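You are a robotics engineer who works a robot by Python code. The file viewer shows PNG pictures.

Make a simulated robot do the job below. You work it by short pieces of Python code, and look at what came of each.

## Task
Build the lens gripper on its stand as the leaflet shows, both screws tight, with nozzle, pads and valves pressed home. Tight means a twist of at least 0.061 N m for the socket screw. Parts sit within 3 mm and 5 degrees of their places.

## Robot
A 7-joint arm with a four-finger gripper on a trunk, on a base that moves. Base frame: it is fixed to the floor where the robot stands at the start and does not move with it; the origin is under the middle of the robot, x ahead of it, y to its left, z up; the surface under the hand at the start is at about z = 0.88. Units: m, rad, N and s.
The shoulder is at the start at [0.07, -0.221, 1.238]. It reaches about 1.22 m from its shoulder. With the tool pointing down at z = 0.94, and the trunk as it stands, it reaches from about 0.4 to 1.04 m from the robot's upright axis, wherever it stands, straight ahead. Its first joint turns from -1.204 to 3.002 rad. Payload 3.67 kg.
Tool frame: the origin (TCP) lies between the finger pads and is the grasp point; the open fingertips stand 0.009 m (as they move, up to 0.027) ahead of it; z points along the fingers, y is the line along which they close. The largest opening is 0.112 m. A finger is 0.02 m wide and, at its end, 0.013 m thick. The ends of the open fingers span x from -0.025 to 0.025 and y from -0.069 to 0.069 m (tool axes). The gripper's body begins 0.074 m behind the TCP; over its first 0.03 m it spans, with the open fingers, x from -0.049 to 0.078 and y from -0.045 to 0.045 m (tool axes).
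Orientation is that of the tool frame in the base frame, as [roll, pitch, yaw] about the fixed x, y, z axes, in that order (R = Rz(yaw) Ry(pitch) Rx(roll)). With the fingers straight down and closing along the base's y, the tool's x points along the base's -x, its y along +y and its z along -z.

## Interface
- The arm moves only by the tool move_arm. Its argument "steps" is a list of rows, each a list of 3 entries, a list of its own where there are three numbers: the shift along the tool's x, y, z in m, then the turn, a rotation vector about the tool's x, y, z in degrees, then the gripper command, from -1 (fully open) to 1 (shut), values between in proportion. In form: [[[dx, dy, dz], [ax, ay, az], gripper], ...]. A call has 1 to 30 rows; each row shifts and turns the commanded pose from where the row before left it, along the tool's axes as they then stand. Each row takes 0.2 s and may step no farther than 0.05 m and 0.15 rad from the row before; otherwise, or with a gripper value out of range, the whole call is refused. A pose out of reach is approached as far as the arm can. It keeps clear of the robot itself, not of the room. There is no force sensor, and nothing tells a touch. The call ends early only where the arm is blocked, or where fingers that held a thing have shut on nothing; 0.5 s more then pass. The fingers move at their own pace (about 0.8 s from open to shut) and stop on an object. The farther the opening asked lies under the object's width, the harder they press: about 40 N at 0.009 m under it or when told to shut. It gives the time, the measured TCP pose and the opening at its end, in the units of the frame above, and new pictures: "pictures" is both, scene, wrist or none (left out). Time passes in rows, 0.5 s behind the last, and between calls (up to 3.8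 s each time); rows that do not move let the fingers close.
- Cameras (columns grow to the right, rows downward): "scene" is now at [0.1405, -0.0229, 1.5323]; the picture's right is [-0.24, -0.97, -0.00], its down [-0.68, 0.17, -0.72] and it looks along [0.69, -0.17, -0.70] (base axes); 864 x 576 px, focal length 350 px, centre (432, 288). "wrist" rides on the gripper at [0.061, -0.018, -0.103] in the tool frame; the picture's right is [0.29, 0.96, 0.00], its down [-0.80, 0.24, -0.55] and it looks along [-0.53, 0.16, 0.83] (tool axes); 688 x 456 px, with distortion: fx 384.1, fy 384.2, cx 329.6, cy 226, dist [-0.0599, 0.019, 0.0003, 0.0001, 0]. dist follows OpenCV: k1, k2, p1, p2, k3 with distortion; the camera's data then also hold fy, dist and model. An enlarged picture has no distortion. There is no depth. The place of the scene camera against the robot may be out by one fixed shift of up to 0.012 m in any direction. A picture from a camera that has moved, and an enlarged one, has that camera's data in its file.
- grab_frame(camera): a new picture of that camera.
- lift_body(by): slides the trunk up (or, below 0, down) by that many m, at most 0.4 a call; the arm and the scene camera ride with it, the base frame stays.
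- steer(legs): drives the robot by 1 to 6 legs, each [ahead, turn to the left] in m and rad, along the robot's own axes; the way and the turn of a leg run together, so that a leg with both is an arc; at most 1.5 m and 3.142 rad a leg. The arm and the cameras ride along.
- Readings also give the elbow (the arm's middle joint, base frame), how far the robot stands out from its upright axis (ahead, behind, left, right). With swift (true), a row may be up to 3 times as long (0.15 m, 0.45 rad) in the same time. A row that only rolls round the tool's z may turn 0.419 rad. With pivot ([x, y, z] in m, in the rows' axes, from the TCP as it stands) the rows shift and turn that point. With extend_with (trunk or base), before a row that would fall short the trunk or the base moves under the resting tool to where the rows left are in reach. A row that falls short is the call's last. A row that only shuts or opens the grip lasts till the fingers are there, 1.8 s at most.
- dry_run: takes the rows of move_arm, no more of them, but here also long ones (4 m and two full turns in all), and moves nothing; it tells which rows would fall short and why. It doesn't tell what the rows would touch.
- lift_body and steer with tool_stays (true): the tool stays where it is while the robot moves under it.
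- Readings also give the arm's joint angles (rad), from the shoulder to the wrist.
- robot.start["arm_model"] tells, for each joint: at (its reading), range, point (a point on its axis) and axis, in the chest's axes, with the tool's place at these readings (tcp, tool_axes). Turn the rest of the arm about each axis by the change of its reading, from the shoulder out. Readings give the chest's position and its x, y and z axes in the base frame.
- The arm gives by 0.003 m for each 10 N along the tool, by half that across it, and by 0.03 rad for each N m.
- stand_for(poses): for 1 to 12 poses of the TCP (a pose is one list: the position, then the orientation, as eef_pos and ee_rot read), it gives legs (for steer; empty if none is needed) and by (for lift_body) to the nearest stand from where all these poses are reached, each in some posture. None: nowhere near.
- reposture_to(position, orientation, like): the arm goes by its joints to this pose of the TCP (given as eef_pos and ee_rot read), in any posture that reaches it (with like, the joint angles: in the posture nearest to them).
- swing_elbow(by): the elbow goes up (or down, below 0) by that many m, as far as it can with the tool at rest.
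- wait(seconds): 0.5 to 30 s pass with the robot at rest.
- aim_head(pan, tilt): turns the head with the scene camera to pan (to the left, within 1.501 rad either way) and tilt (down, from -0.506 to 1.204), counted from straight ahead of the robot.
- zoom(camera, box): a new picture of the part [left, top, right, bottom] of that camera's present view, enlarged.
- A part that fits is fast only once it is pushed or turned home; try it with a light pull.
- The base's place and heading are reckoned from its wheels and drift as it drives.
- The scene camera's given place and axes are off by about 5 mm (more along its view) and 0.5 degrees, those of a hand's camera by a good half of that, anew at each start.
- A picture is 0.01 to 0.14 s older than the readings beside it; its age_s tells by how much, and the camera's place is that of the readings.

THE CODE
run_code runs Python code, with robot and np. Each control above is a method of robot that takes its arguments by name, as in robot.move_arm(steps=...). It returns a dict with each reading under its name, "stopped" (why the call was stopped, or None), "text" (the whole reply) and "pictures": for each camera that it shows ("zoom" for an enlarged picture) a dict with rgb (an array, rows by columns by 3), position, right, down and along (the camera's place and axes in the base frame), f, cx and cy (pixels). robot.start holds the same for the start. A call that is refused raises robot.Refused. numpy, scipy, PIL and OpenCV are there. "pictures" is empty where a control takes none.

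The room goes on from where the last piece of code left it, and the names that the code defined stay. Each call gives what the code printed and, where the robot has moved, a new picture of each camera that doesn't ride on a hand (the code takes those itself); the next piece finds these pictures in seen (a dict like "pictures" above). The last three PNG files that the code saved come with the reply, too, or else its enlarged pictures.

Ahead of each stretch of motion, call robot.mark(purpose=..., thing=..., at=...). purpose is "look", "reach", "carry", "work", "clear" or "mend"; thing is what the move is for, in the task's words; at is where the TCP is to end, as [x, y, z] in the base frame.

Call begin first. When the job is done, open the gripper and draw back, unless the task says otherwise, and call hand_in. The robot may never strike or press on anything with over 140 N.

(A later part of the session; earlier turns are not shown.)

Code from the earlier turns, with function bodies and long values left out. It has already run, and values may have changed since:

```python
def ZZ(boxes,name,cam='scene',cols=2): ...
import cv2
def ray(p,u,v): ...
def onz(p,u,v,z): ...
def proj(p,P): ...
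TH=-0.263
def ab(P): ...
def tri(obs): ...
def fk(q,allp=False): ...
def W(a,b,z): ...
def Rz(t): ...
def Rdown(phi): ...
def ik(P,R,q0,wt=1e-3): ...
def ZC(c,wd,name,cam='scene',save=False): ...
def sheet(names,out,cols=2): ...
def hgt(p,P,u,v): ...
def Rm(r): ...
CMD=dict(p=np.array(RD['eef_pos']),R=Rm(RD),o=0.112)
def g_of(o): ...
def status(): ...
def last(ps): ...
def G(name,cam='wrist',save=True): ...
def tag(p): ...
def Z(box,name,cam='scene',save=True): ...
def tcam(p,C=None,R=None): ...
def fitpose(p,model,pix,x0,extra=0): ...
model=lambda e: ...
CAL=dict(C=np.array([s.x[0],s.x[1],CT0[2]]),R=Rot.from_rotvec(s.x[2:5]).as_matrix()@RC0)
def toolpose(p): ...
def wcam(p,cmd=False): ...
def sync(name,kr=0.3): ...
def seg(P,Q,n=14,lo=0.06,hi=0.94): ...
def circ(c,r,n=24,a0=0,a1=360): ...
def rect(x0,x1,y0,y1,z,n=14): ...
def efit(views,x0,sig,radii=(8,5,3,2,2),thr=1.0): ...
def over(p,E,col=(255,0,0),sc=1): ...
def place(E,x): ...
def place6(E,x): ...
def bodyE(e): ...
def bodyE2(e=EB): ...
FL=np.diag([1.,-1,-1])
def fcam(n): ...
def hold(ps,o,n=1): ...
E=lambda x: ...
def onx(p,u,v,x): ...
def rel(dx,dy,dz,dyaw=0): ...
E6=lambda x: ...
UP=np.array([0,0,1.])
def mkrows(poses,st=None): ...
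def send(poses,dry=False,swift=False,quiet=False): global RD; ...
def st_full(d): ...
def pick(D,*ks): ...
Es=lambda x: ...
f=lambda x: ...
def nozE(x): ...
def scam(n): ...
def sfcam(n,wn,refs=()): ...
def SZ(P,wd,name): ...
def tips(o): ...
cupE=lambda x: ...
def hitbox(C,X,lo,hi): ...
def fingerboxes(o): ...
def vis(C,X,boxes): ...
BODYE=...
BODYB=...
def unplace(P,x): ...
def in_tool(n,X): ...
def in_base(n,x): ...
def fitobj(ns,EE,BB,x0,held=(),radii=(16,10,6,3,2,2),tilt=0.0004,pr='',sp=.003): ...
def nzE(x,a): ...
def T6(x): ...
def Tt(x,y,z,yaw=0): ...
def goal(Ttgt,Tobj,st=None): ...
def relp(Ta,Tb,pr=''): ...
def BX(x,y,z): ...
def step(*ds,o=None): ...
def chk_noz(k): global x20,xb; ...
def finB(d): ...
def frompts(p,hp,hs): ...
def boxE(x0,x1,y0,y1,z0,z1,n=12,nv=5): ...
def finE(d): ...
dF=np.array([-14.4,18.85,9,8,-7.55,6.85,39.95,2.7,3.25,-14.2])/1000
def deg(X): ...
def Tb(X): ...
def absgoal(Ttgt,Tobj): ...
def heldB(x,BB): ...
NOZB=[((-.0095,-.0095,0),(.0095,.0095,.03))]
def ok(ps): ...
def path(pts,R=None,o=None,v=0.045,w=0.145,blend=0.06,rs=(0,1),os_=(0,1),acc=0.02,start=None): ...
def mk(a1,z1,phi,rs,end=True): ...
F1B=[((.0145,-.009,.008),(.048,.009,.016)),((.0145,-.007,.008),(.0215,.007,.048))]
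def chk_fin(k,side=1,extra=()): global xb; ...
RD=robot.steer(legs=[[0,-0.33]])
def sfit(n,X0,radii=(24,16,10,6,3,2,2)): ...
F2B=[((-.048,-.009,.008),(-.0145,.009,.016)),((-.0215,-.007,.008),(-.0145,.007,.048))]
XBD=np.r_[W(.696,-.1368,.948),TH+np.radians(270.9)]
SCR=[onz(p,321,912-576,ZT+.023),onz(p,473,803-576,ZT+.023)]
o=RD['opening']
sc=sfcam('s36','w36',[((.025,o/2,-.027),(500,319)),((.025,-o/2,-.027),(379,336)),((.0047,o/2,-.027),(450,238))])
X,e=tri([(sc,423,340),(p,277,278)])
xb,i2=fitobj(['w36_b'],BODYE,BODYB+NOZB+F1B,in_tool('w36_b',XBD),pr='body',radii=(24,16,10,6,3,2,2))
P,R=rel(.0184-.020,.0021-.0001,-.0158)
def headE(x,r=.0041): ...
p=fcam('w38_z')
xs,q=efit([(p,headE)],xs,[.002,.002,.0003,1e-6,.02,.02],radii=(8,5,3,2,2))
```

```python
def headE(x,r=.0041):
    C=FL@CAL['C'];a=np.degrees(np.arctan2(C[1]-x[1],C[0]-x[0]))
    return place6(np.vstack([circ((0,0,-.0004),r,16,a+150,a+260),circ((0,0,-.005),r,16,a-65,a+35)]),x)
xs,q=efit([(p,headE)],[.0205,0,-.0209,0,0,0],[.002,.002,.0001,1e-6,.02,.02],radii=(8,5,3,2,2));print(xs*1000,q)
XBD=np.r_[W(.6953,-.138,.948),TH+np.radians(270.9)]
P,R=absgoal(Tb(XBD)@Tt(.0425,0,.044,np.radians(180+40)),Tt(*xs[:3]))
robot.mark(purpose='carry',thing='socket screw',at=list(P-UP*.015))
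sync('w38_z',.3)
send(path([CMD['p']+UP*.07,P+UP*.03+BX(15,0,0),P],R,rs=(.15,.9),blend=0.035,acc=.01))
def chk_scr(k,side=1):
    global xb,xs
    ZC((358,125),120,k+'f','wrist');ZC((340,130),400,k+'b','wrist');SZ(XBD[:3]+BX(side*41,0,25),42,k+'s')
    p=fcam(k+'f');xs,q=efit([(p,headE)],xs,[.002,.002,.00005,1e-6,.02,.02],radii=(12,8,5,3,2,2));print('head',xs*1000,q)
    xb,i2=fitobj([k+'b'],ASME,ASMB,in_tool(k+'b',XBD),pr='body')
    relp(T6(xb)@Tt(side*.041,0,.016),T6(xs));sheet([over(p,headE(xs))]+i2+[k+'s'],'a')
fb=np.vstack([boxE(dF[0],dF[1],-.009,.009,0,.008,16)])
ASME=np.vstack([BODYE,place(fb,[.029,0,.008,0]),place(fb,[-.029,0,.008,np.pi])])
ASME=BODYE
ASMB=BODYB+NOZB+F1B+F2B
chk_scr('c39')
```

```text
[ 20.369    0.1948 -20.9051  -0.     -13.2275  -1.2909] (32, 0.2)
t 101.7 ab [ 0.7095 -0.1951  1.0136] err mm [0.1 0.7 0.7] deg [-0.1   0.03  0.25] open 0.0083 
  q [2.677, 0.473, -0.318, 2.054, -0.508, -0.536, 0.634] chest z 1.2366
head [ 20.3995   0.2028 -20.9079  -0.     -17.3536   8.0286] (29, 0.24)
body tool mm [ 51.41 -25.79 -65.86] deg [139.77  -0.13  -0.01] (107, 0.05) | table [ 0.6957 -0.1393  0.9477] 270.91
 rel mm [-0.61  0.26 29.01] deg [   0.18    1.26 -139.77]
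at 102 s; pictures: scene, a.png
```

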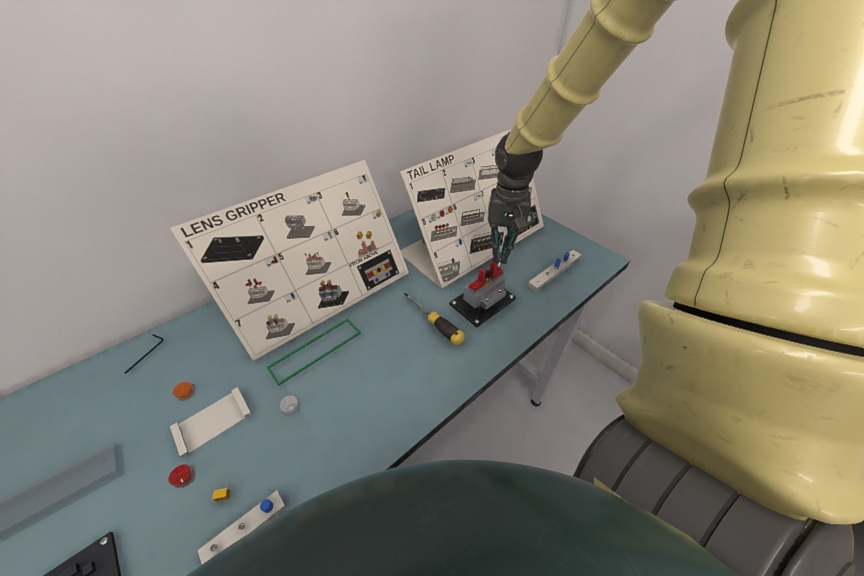

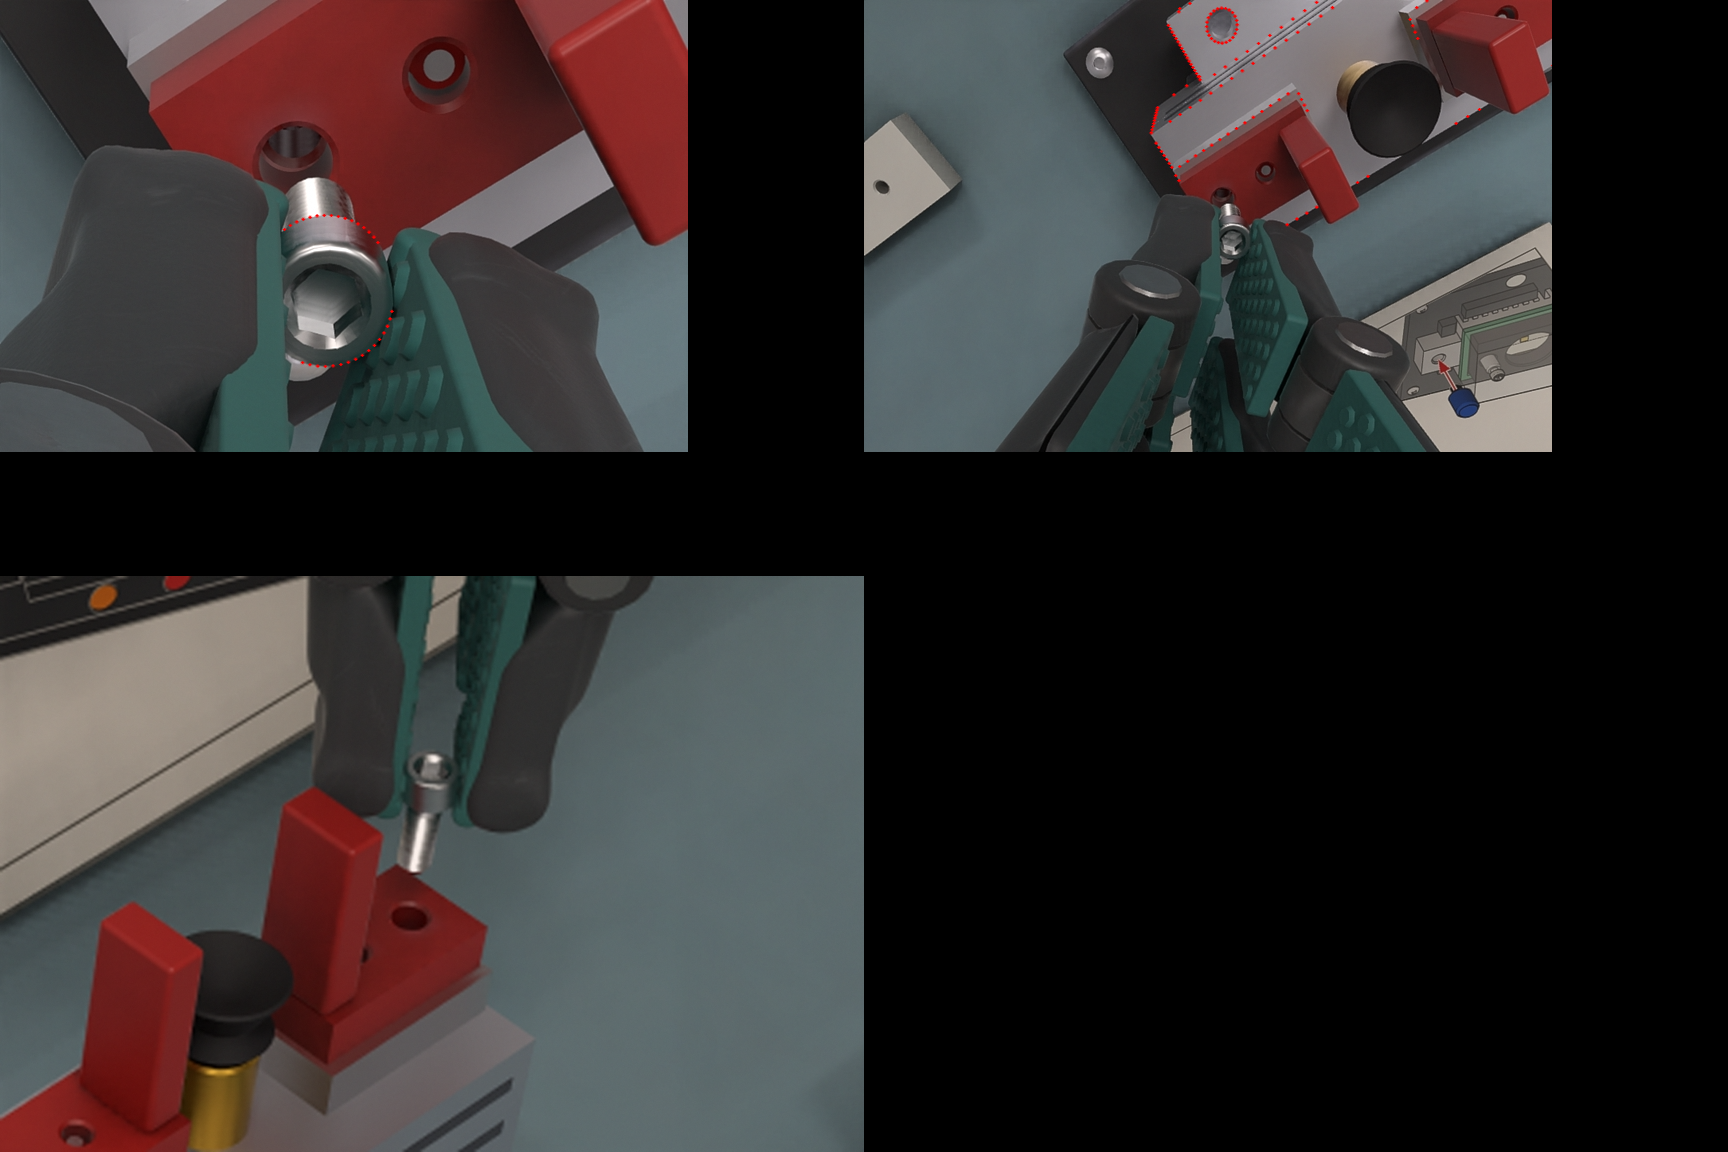

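```python
hole=(T6(xb)@[.041,0,.016,1])[:3];p=fcam('c39f');print(proj(p,hole))
sc=sfcam('c39s','c39f',[(hole,(409,340)),(xs[:3],(431,192))])
X,e=tri([(sc,413,286),(p,319,210)]);print('tip',X*1000,e*1000,'rel',(np.linalg.inv(T6(xb)@Tt(.041,0,.016))@np.r_[X,1])[:3]*1000)
for L in(.019,.020,.021): 
    X=onz(p,319,210,xs[2]-L+.0005);print(L,X*1000,proj(sc,X),(np.linalg.inv(T6(xb)@Tt(.041,0,.016))@np.r_[X,1])[:3]*1000)
print('finger outline',[onx(sc,u,v-576,x)*1000 for u,v,x in[(549,790,.022),(312,770,.022),(308,620,.022),(610,620,.022),(552,760,.022),(580,680,.022)]])
```

```text
[296.6503 163.7443]
ref shifts [[-0.6, 2.1, 0.9], [-0.5, 2.4, 0.8]]
tip [ 20.6529  -0.1256 -38.8304] 0.09635309421027183 rel [-0.9888  0.3147 11.0864]
0.019 [ 20.4453  -0.3084 -39.4079] [410.6355 287.5365] [-0.9475  0.5874 10.5085]
0.02 [ 20.1469  -0.4643 -40.4079] [408.6567 291.1231] [-0.8189  0.8975  9.5082]
0.021 [ 19.8485  -0.6203 -41.4079] [406.6823 294.7014] [-0.6903  1.2077  8.5079]
finger outline [array([ 22.    ,  16.9239, -21.2434]), array([ 22.    , -16.8106, -22.2035]), array([ 22.    , -20.8729,   5.2943]), array([22.    , 20.3184, 10.8277]), array([ 22.    ,  16.4629, -15.5967]), array([22.    , 17.9874, -0.4352])]
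at 102 s; pictures: none, as the robot has not moved
```

```python
step((.85,-.45,-4),(.85,-.45,-8),(.85,-.45,-12),(.85,-.45,-16),(.85,-.45,-19),(.85,-.45,-20.5));chk_scr('c40')
```

```text
t 103.1 ab [ 0.7092 -0.1951  0.9928] err mm [0.2 1.5 0.4] deg [-0.1   0.03  0.25] open 0.0083 
  q [2.637, 0.476, -0.316, 2.053, -0.51, -0.501, 0.635] chest z 1.2366
head [ 20.3819   0.1982 -20.9073  -0.     -18.5626   5.8599] (31, 0.04)
body tool mm [ 51.79 -26.01 -45.08] deg [140.35  -0.12   0.03] (112, 0.03) | table [ 0.6949 -0.1388  0.9481] 271.52
 rel mm [-0.11 -0.09  8.21] deg [  -0.04    1.3  -140.34]
at 103 s; pictures: scene, a.png
```

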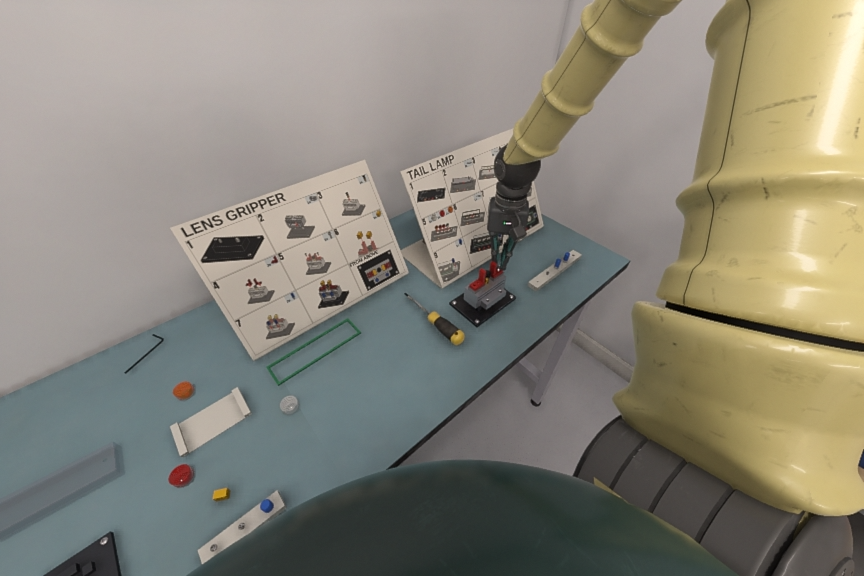

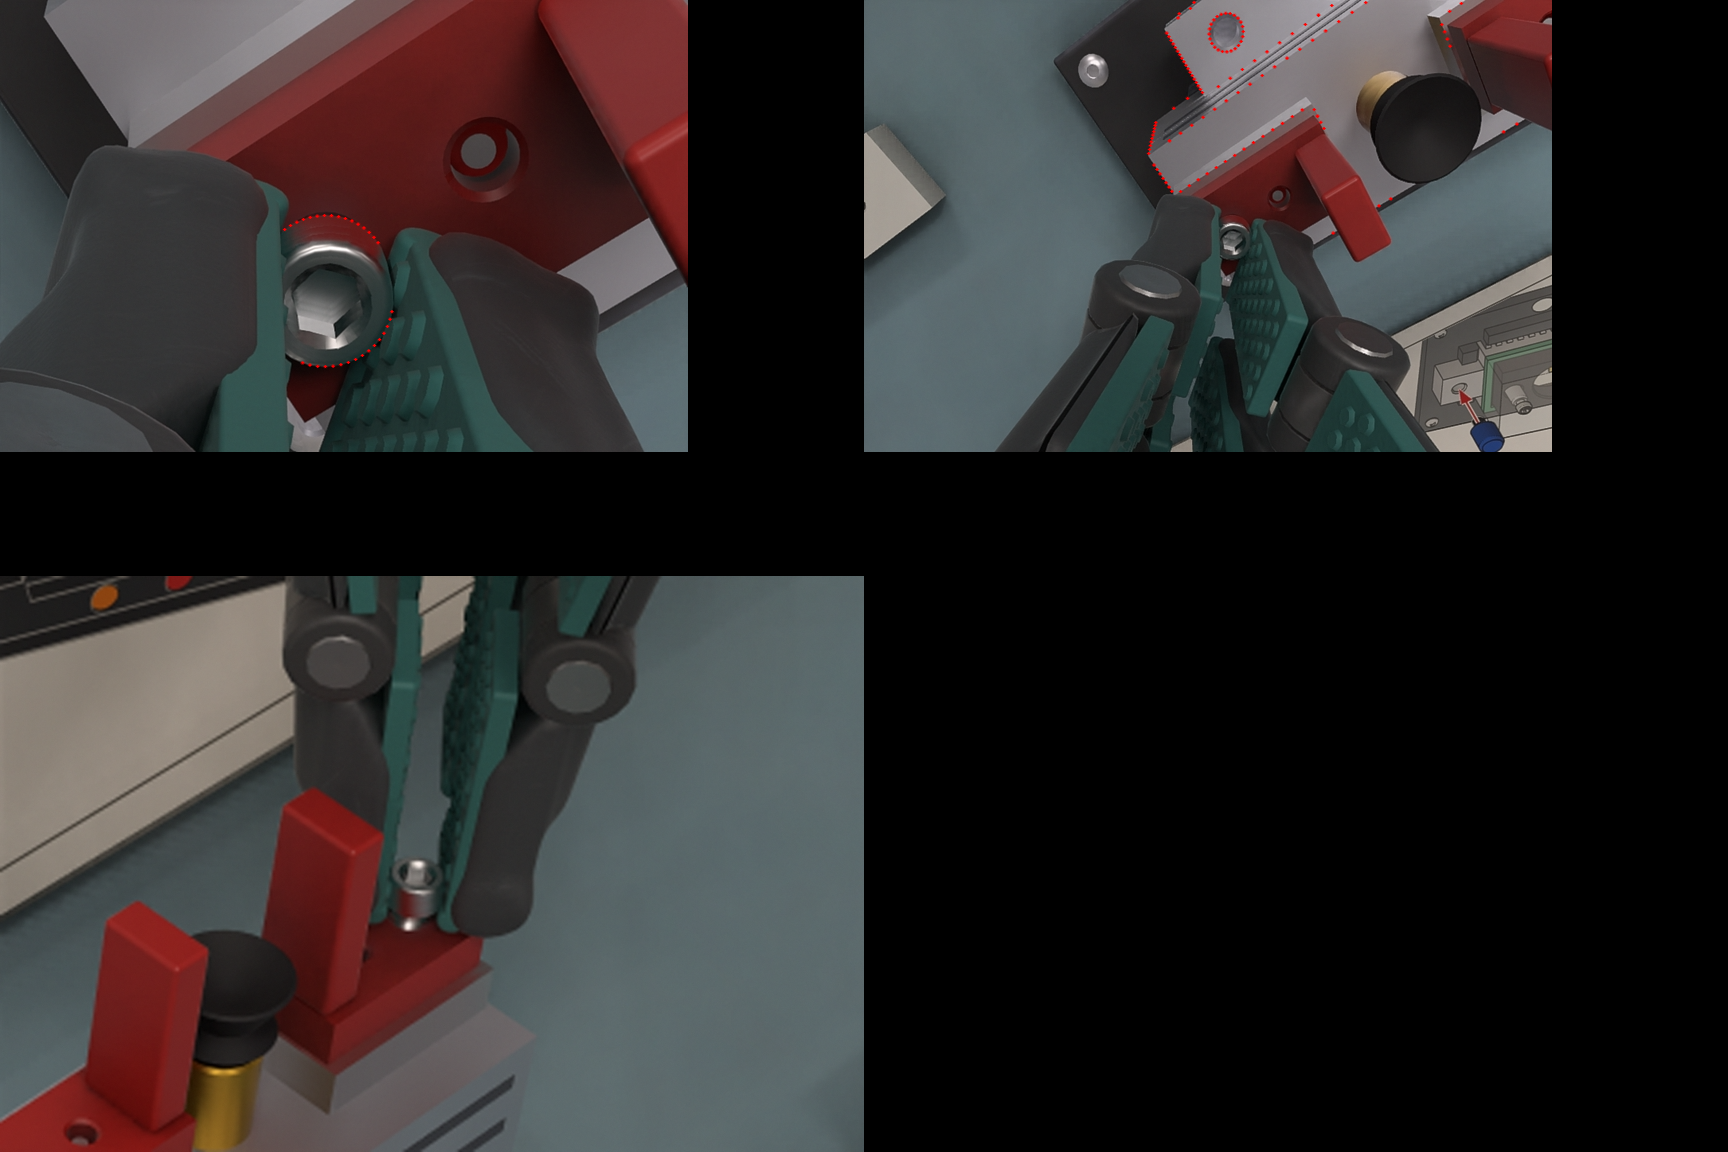

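```python
step((0,0,-1.5));chk_scr('c41')
```

```text
t 103.5 ab [ 0.7093 -0.1951  0.9928] err mm [0.3 1.5 1.9] deg [0.03 0.22 0.31] open 0.0083 
  q [2.635, 0.478, -0.316, 2.051, -0.51, -0.501, 0.634] chest z 1.2367
head [ 20.3805   0.1814 -20.9076  -0.     -19.31     6.8974] (31, 0.23)
body tool mm [ 51.82 -26.   -45.  ] deg [140.35  -0.16   0.17] (107, 0.03) | table [ 0.6948 -0.1387  0.9482] 271.56
 rel mm [-0.08 -0.    8.07] deg [  -0.14    1.26 -140.35]
at 104 s; pictures: scene, a.png
```

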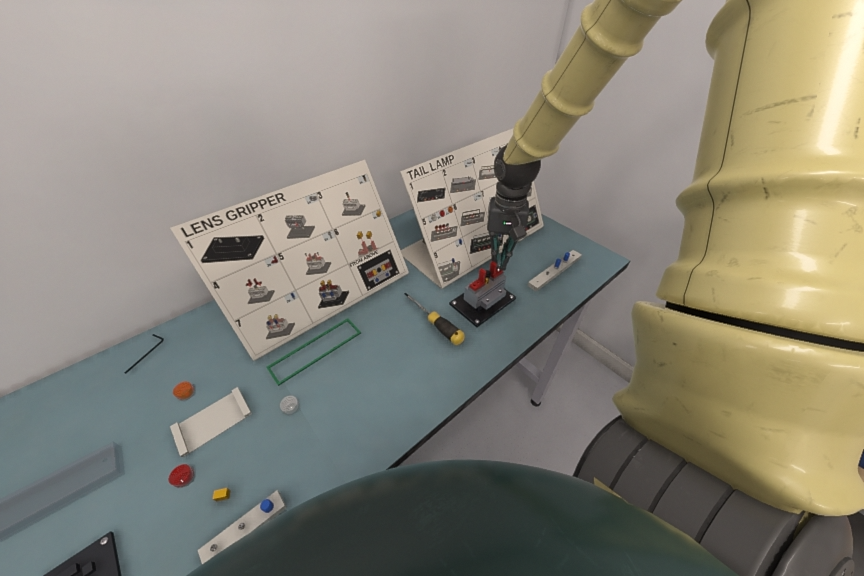

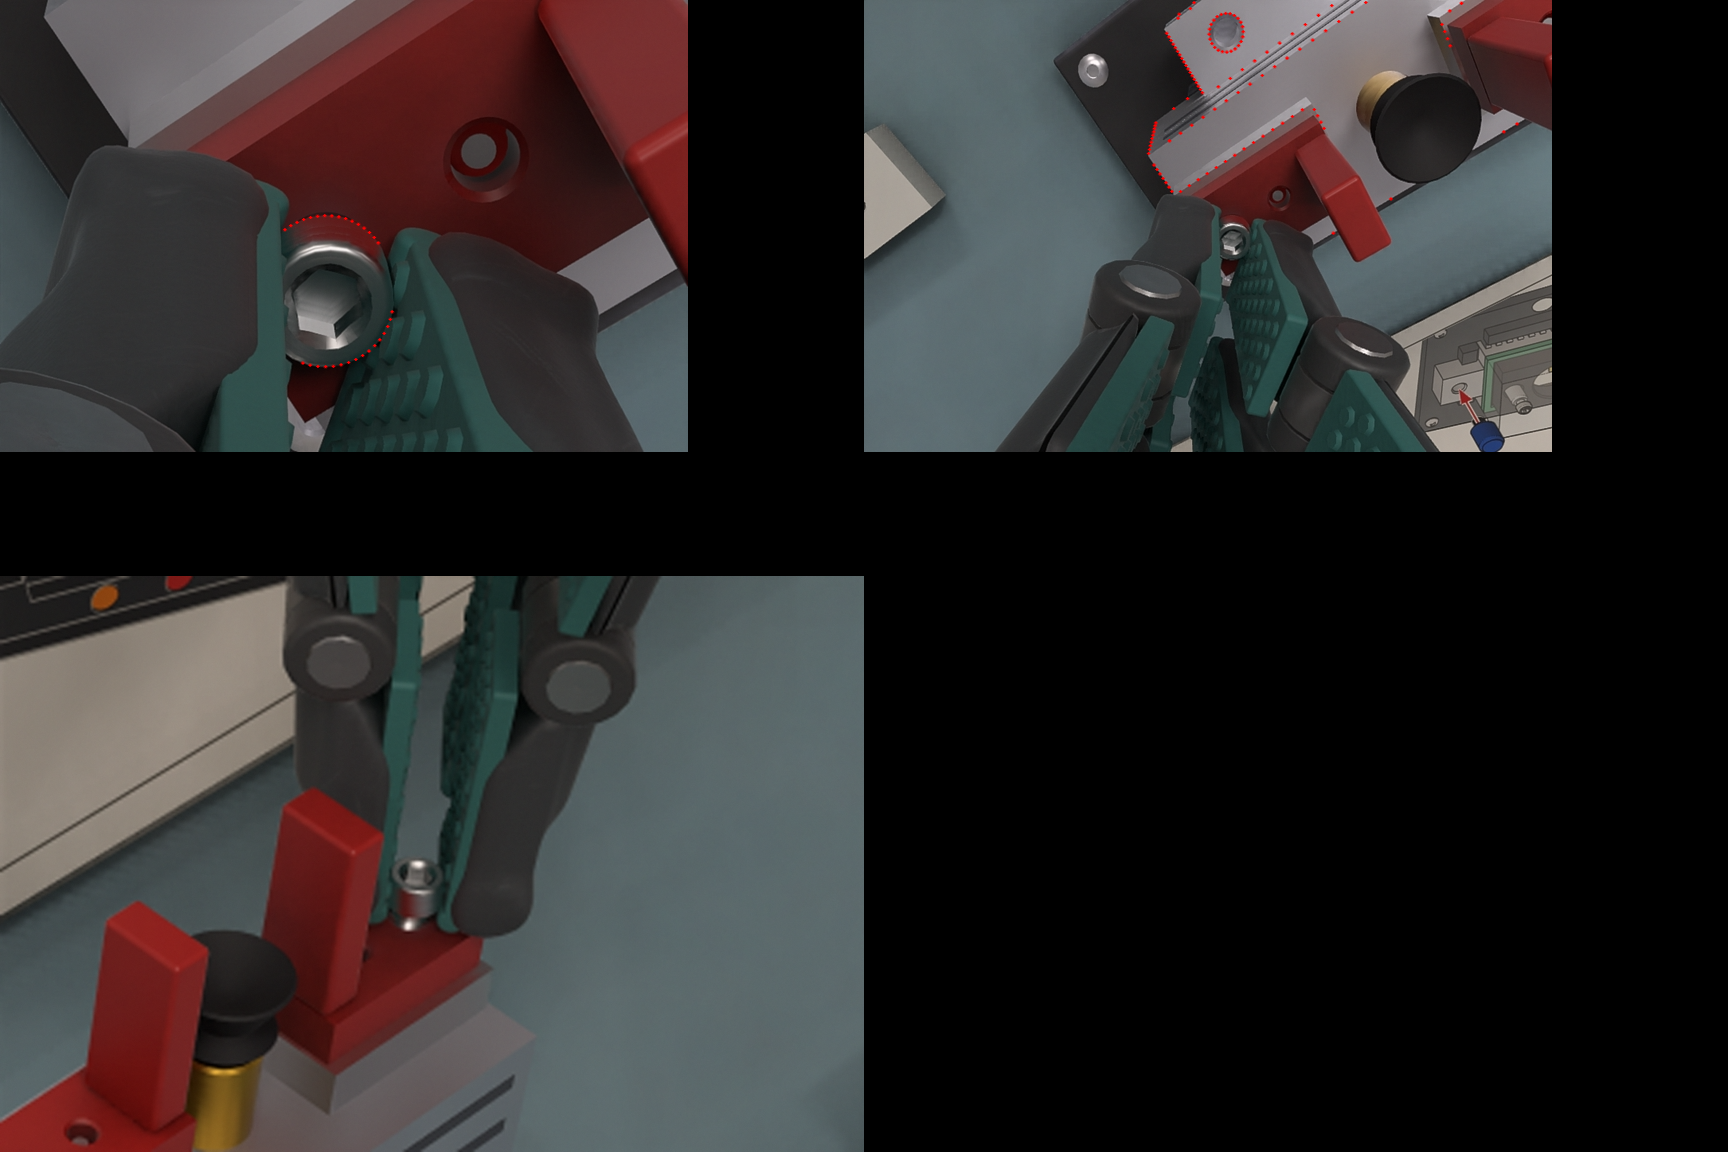

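```python
def turn(dth,piv,dz=0,o=None,st=None,w=0.148):
    "turn about the vertical through the tool point piv"
    st=st or CMD;c=st['p']+st['R']@FL@np.array(piv);n=int(np.ceil(abs(np.radians(dth))/w));o=st['o'] if o is None else o
    return [(c+UP*dz*t+Rz(np.radians(dth)*t)@(st['p']-c),Rz(np.radians(dth)*t)@st['R'],o) for t in np.linspace(0,1,n+1)[1:]]
robot.mark(purpose='work',thing='socket screw',at=list(CMD['p']))
XBD=np.r_[W(.6951,-.1388,.948),TH+np.radians(271.3)]
send(turn(-88,xs[:3]));chk_scr('c42')
```

```text
t 106.2 ab [ 0.6812 -0.194   0.9936] err mm [0.4 1.4 2.7] deg [ 0.05 -0.27 -0.04] open 0.0083 
  q [2.566, 0.258, -0.482, 2.11, 0.164, -0.41, 1.552] chest z 1.2395
head [ 20.361    0.2032 -20.9059  -0.     -13.6395   3.8564] (31, 0.24)
body tool mm [ 47.25  31.21 -44.59] deg [-131.05    0.14    0.27] (127, 0.24) | table [ 0.6954 -0.1387  0.9485] 271.78
 rel mm [ 0.07 -0.04  7.63] deg [ -0.43  -1.09 131.05]
at 106 s; pictures: scene, a.png
```

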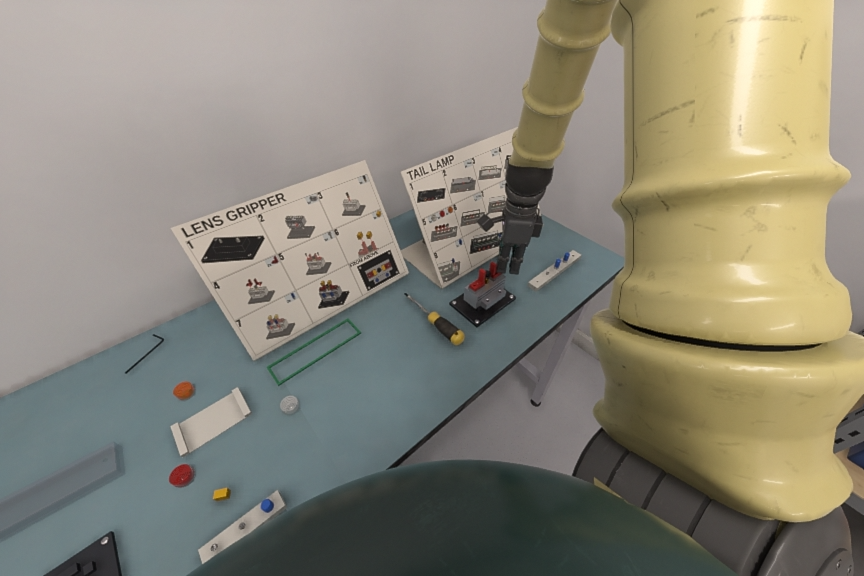

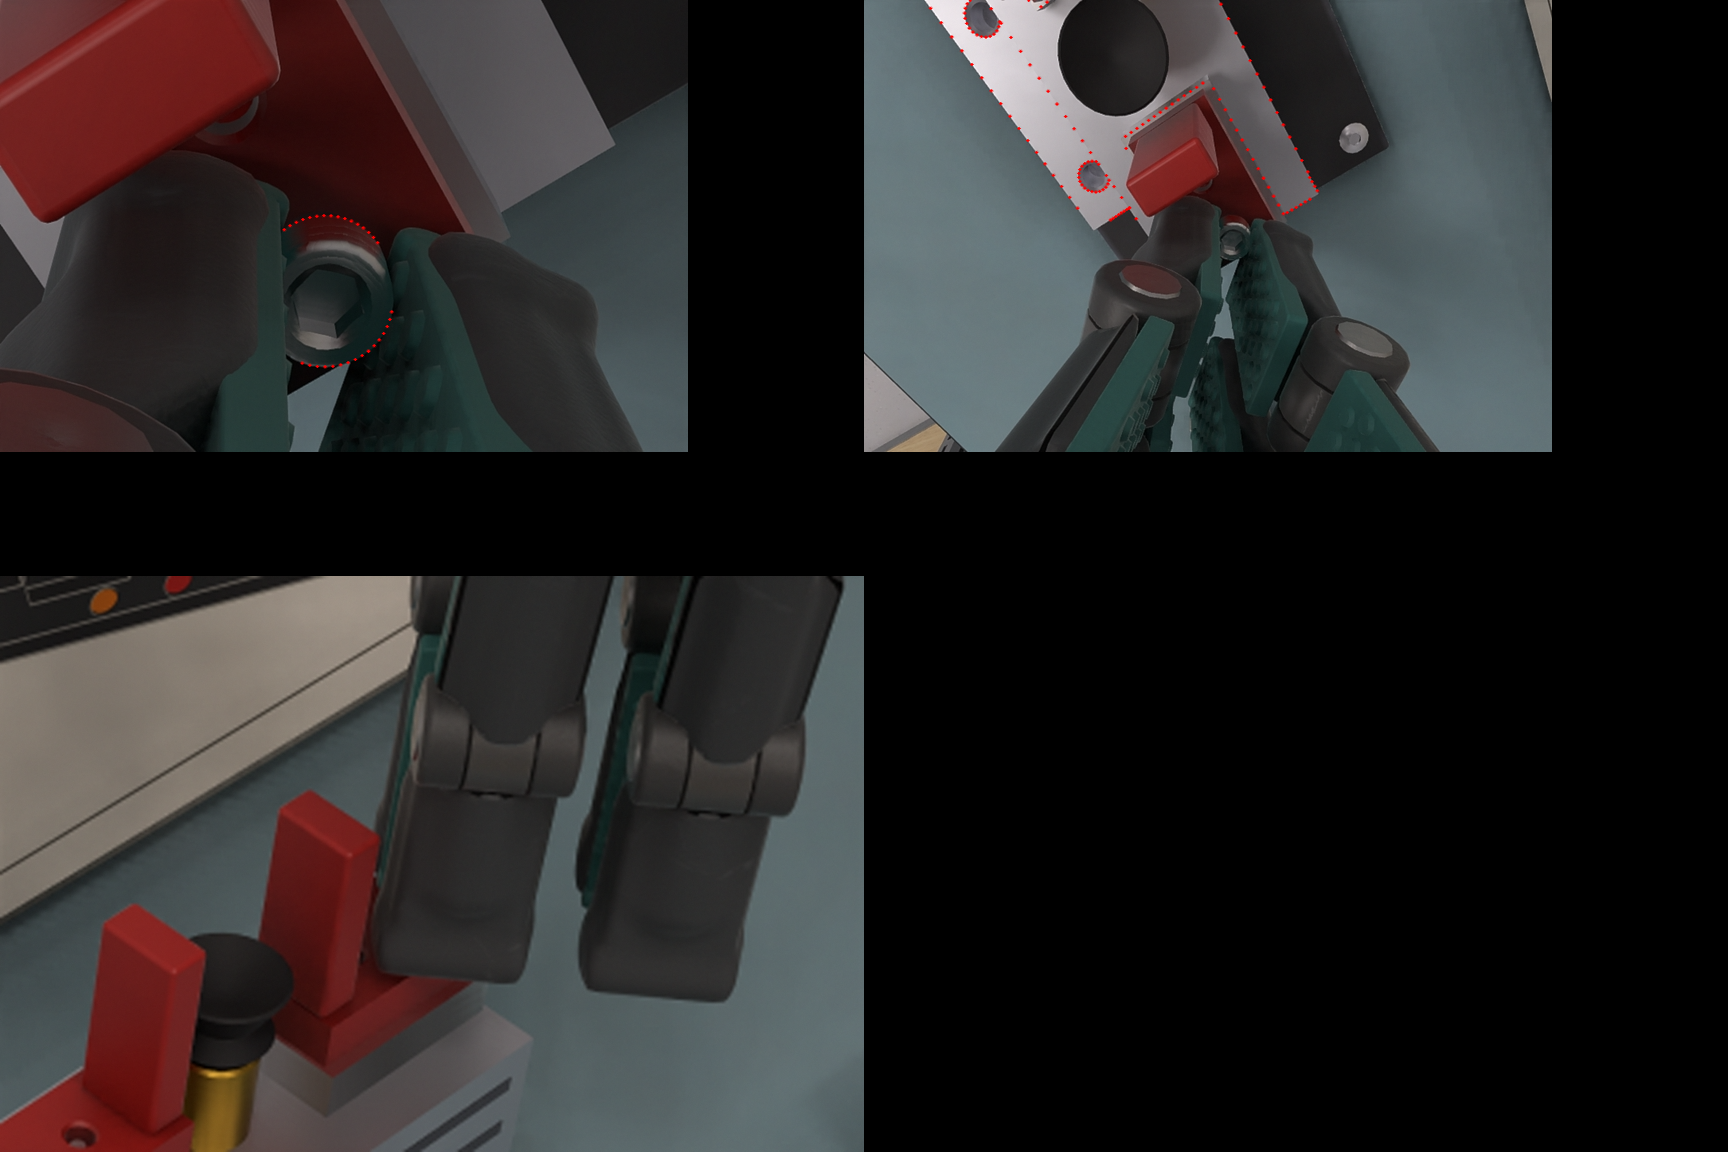

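```python
step((0,0,-2.2),(0,0,-4.4));chk_scr('c43')
```

```text
t 106.8 ab [ 0.681  -0.194   0.9934] err mm [0.2 1.3 6.9] deg [-0.   -0.55 -0.1 ] open 0.0083 
  q [2.566, 0.264, -0.482, 2.108, 0.164, -0.408, 1.55] chest z 1.2385
head [ 20.3525   0.1733 -20.9045  -0.     -10.2296   0.5143] (32, 0.24)
body tool mm [ 47.14  31.21 -44.75] deg [-130.98    0.32    0.47] (125, 0.23) | table [ 0.6949 -0.1388  0.9486] 271.8
 rel mm [ 0.02 -0.11  7.8 ] deg [  0.03  -1.27 130.97]
at 107 s; pictures: scene, a.png
```

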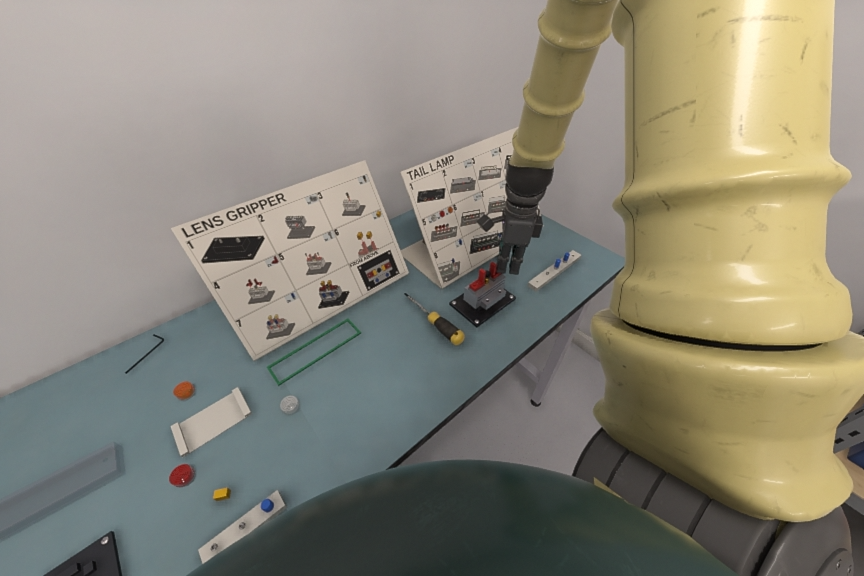

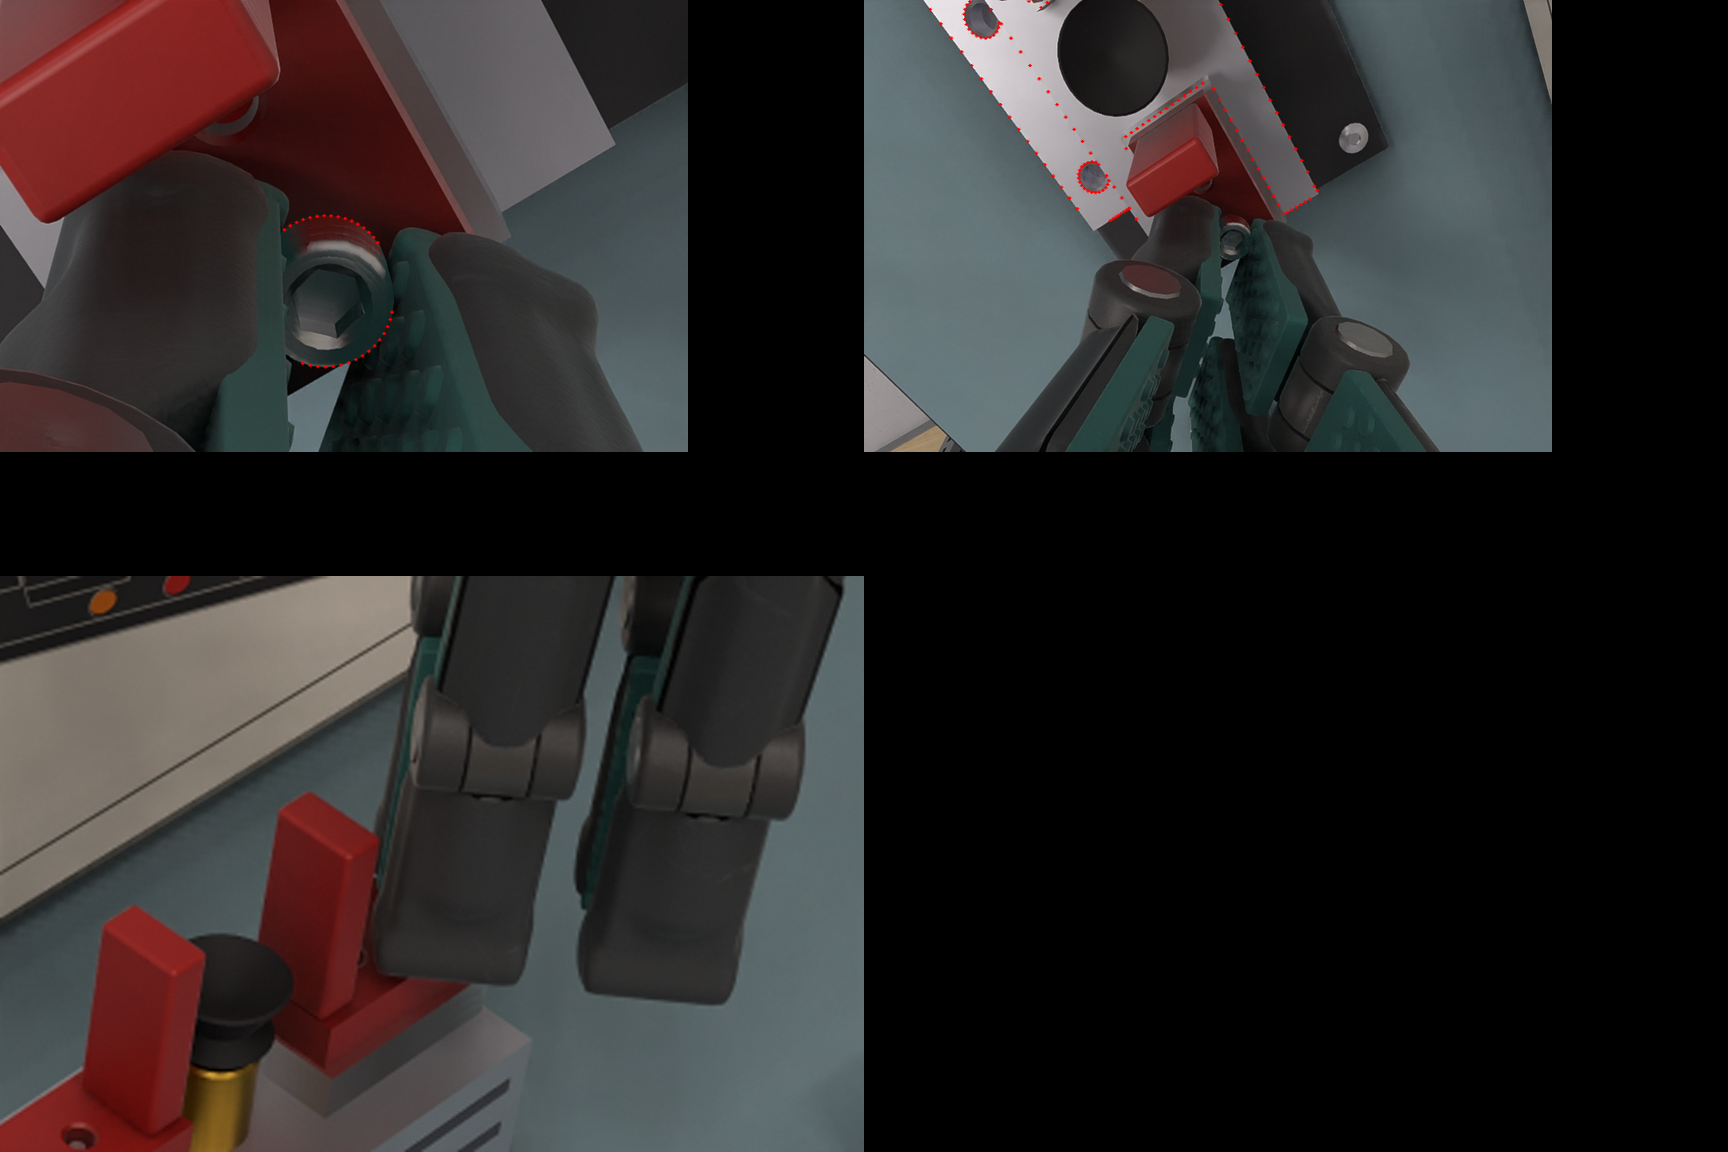

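```python
PIV=np.array([.0204,.00015,-.021])
ps=[(CMD['p']+UP*.0056,CMD['R'],0.)];ps=hold(ps,.014,1);ps+=turn(99,PIV,st=last(ps))
send(ps)
def headO(x,r=.0041):
    C=FL@CAL['C'];a=np.degrees(np.arctan2(C[1]-x[1],C[0]-x[0]))
    return place6(np.vstack([circ((0,0,-.0004),r,20,a+90,a+275),circ((0,0,-.005),r,20,a-90,a+95)]),x)
def crop(p,X,h=100):
    u,v=proj(p,X).round().astype(int);return np.pad(p['rgb'],((h,h),(h,h),(0,0)))[v:v+2*h,u:u+2*h]
def look_open(k,side=1):
    global xb,xo
    ZC((358,125),120,k+'f','wrist');ZC((340,130),400,k+'b','wrist')
    xb,i2=fitobj([k+'b'],ASME,ASMB,in_tool(k+'b',XBD),pr='body',radii=(8,6,3,2,2))
    ax=(T6(xb)@[side*.041,0,.016,1])[:3];th=(-np.degrees(xb[3])-(180 if side>0 else 0)+180)%360-180
    p=fcam(k+'f');xo,q=efit([(p,headO)],np.r_[ax+[0,0,HH],0,0,0],[.002,.002,.00002,1e-6,.005,.005],radii=(10,8,5,3,2,2))
    print('  axis',(ax*1000).round(2),'theta',round(th,1),'head',(xo[:3]*1000).round(2),q)
    return ax,th,[over(p,headO(xo))]+i2
HH=.0078
ax,th,ims=look_open('o1');SZ(XBD[:3]+BX(41,0,25),30,'o1s');sheet(ims+['o1s'],'a')
```

```text
t 110.3 ab [ 0.7134 -0.1932  0.9937] err mm [1.7 0.7 1.6] deg [ 0.09  0.08 -0.15] open 0.0143 
  q [2.646, 0.518, -0.286, 2.051, -0.602, -0.524, 0.532] chest z 1.2392
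body tool mm [ 47.01 -31.7  -45.06] deg [129.88   0.04   0.18] (120, 0.03) | table [ 0.6955 -0.1388  0.9486] 271.68
  axis [ 20.77  -0.25 -28.95] theta 50.1 head [ 20.71  -0.25 -21.15] (40, 0.21)
at 110 s; pictures: scene, a.png
```

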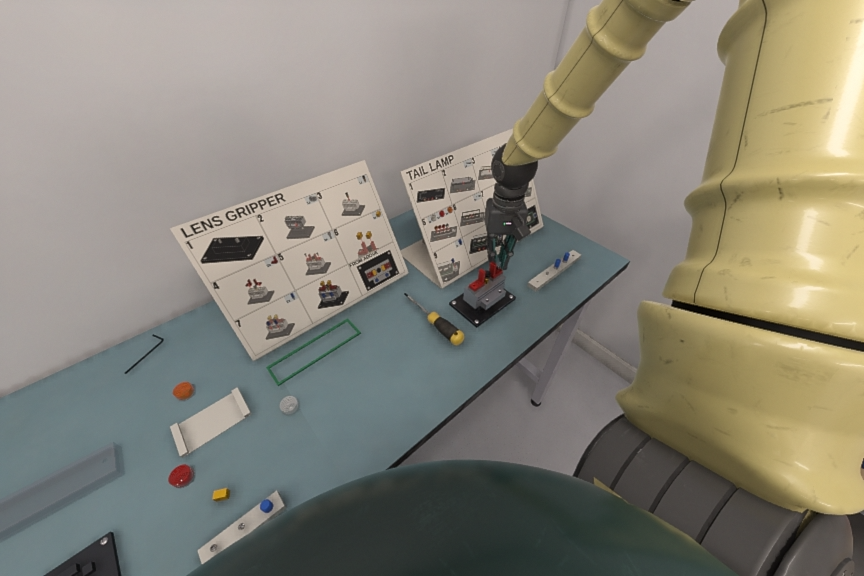

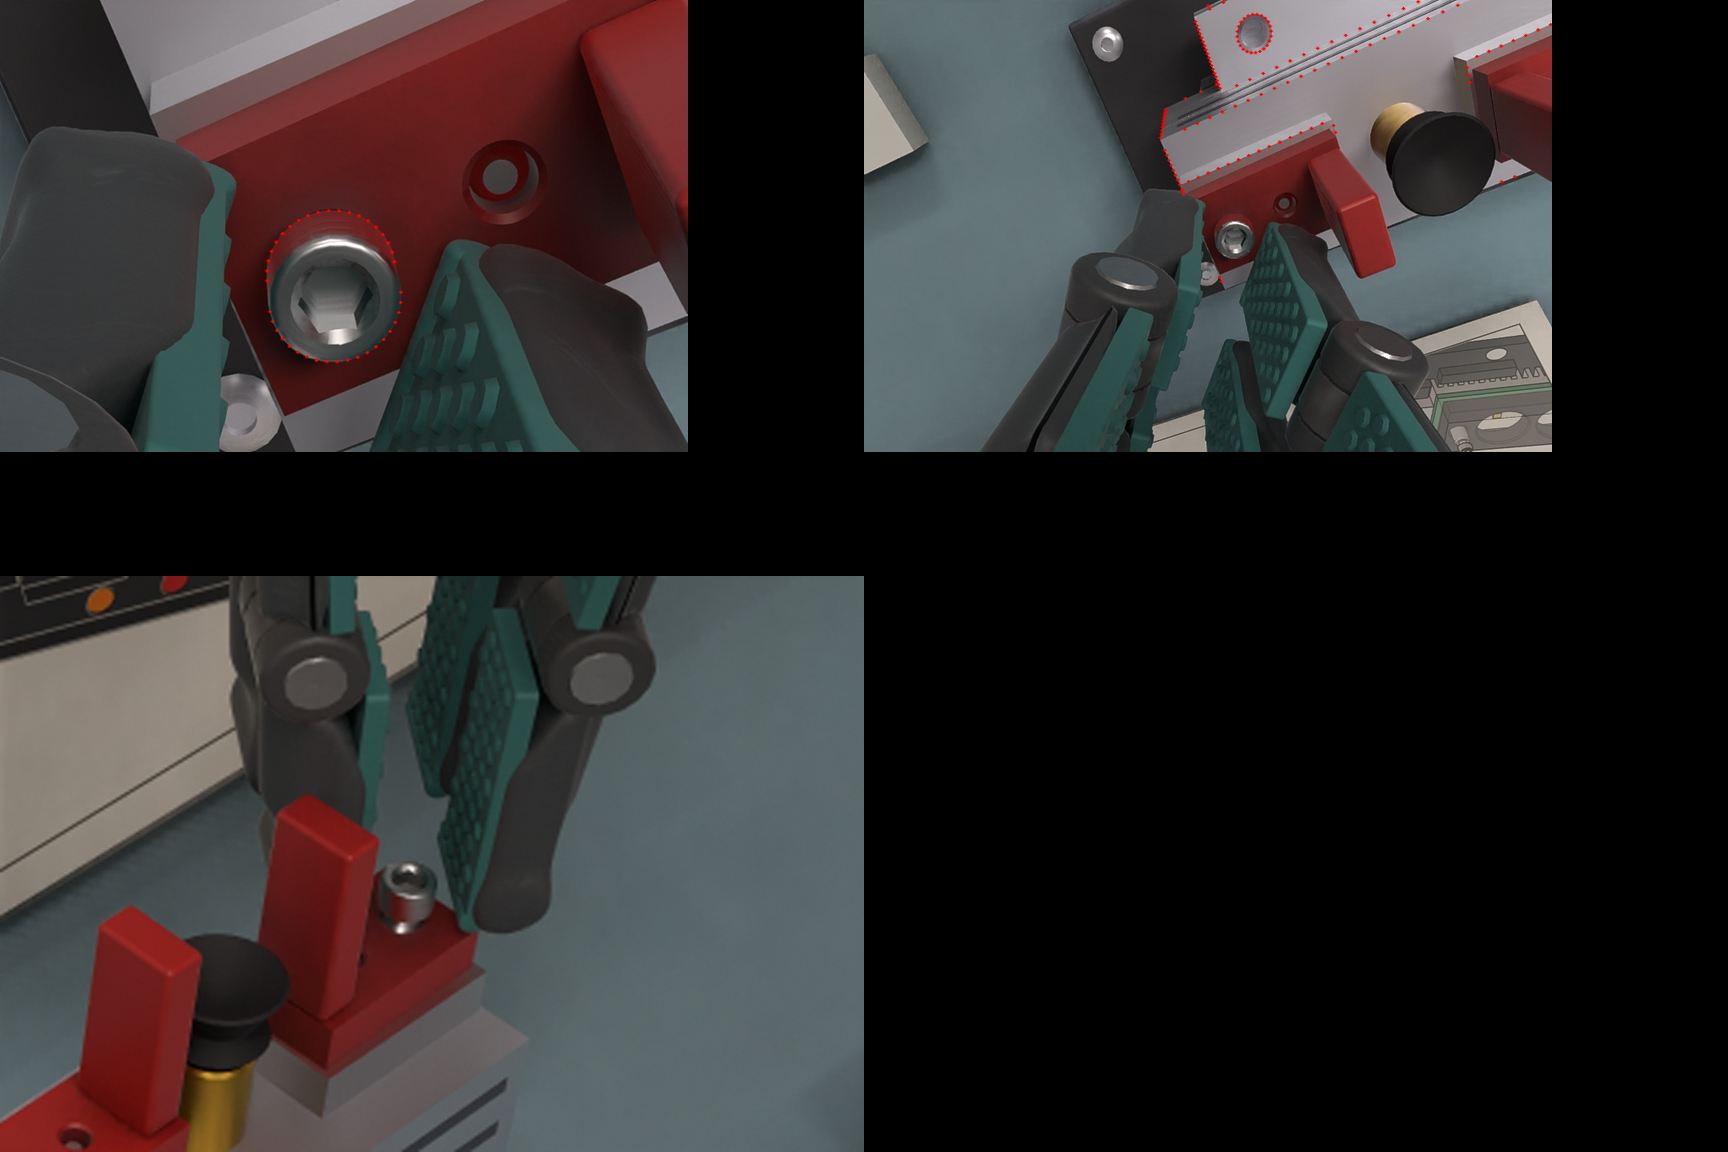

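```python
CROPS=[];NS=0
def fwd(side=1,ang=100):
    global NS,HH
    d=np.clip([ax[0]-PIV[0],ax[1]-PIV[1],ax[2]+ZR],-.0015,.0015)*[.7,.7,.7]
    P,R=rel(*d);ps=[(P,R,0.),(P,R,0.)]
    piv=np.r_[ax[0]-d[0],PIV[1],PIV[2]]
    ps+=turn(-min(ang,th+50.5),piv,dz=-.0006,st=last(ps));send(ps,quiet=True);NS+=1
    ZC((358,125),120,'e%d'%NS,'wrist');CROPS.append(crop(fcam('e%d'%NS),np.r_[piv[:2],-ZR+HH]));print('stroke',NS,'open',RD['opening'],'z',RD['eef_pos'][2])
    return piv,min(ang,th+50.5)
def back(piv,a,side=1):
    global ax,th,ims,HH
    ps=[(CMD['p']+UP*.0006,CMD['R'],.014)];ps=hold(ps,.014,1);ps+=turn(a+50-th,piv,st=last(ps));send(ps,quiet=True)
    HH=max(.005,HH-.0008*a/360)
    ax,th,ims=look_open('o%d'%NS,side);CROPS.append(crop(fcam('o%df'%NS),xo[:3]))
    assert np.linalg.norm(ax[:2]-PIV[:2])<.002 and abs(ax[2]+ZR)<.0025 and abs(th-50)<3
def cropsheet(name='c'):
    cs=[cv2.resize(np.clip(255*(c/255.)**.7,0,255).astype(np.uint8),None,fx=1.5,fy=1.5,interpolation=cv2.INTER_CUBIC) for c in CROPS];sheet(cs,name,4)
ZR=.0285
CROPS=[crop(fcam('o1f'),xo[:3])];NS=1
for i in range(4): back(*fwd())
cropsheet();SZ(XBD[:3]+BX(41,0,25),30,'os');sheet(ims+['os'],'a')
```

```text
stroke 2 open 0.0086 z 0.9927
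body tool mm [ 47.72 -30.44 -45.11] deg [130.28   0.03  -0.16] (126, 0.25) | table [ 0.6949 -0.14    0.9471] 272.07
  axis [ 21.17   0.83 -29.17] theta 49.7 head [ 21.24   0.72 -21.59] (40, 0.25)
stroke 3 open 0.008 z 0.9921
body tool mm [ 47.19 -31.84 -44.96] deg [128.93   0.25   0.  ] (143, 0.22) | table [ 0.6942 -0.139   0.9481] 271.11
  axis [ 21.43  -0.01 -28.82] theta 51.1 head [ 21.46  -0.09 -21.46] (40, 0.23)
stroke 4 open 0.008 z 0.9933
body tool mm [ 48.3  -30.97 -44.62] deg [130.31  -0.01  -0.02] (120, 0.25) | table [ 0.6946 -0.1388  0.9487] 271.31
  axis [ 21.77   0.3  -28.63] theta 49.7 head [ 21.78   0.09 -21.49] (40, 0.24)
stroke 5 open 0.0087 z 0.9921
body tool mm [ 47.62 -31.32 -45.1 ] deg [130.32   0.2    0.35] (143, 0.25) | table [ 0.6947 -0.1387  0.9478] 271.58
  axis [ 21.19  -0.12 -28.83] theta 49.7 head [ 21.19  -0.12 -21.92] (40, 0.22)
at 138 s; pictures: scene, c.png, a.png
```

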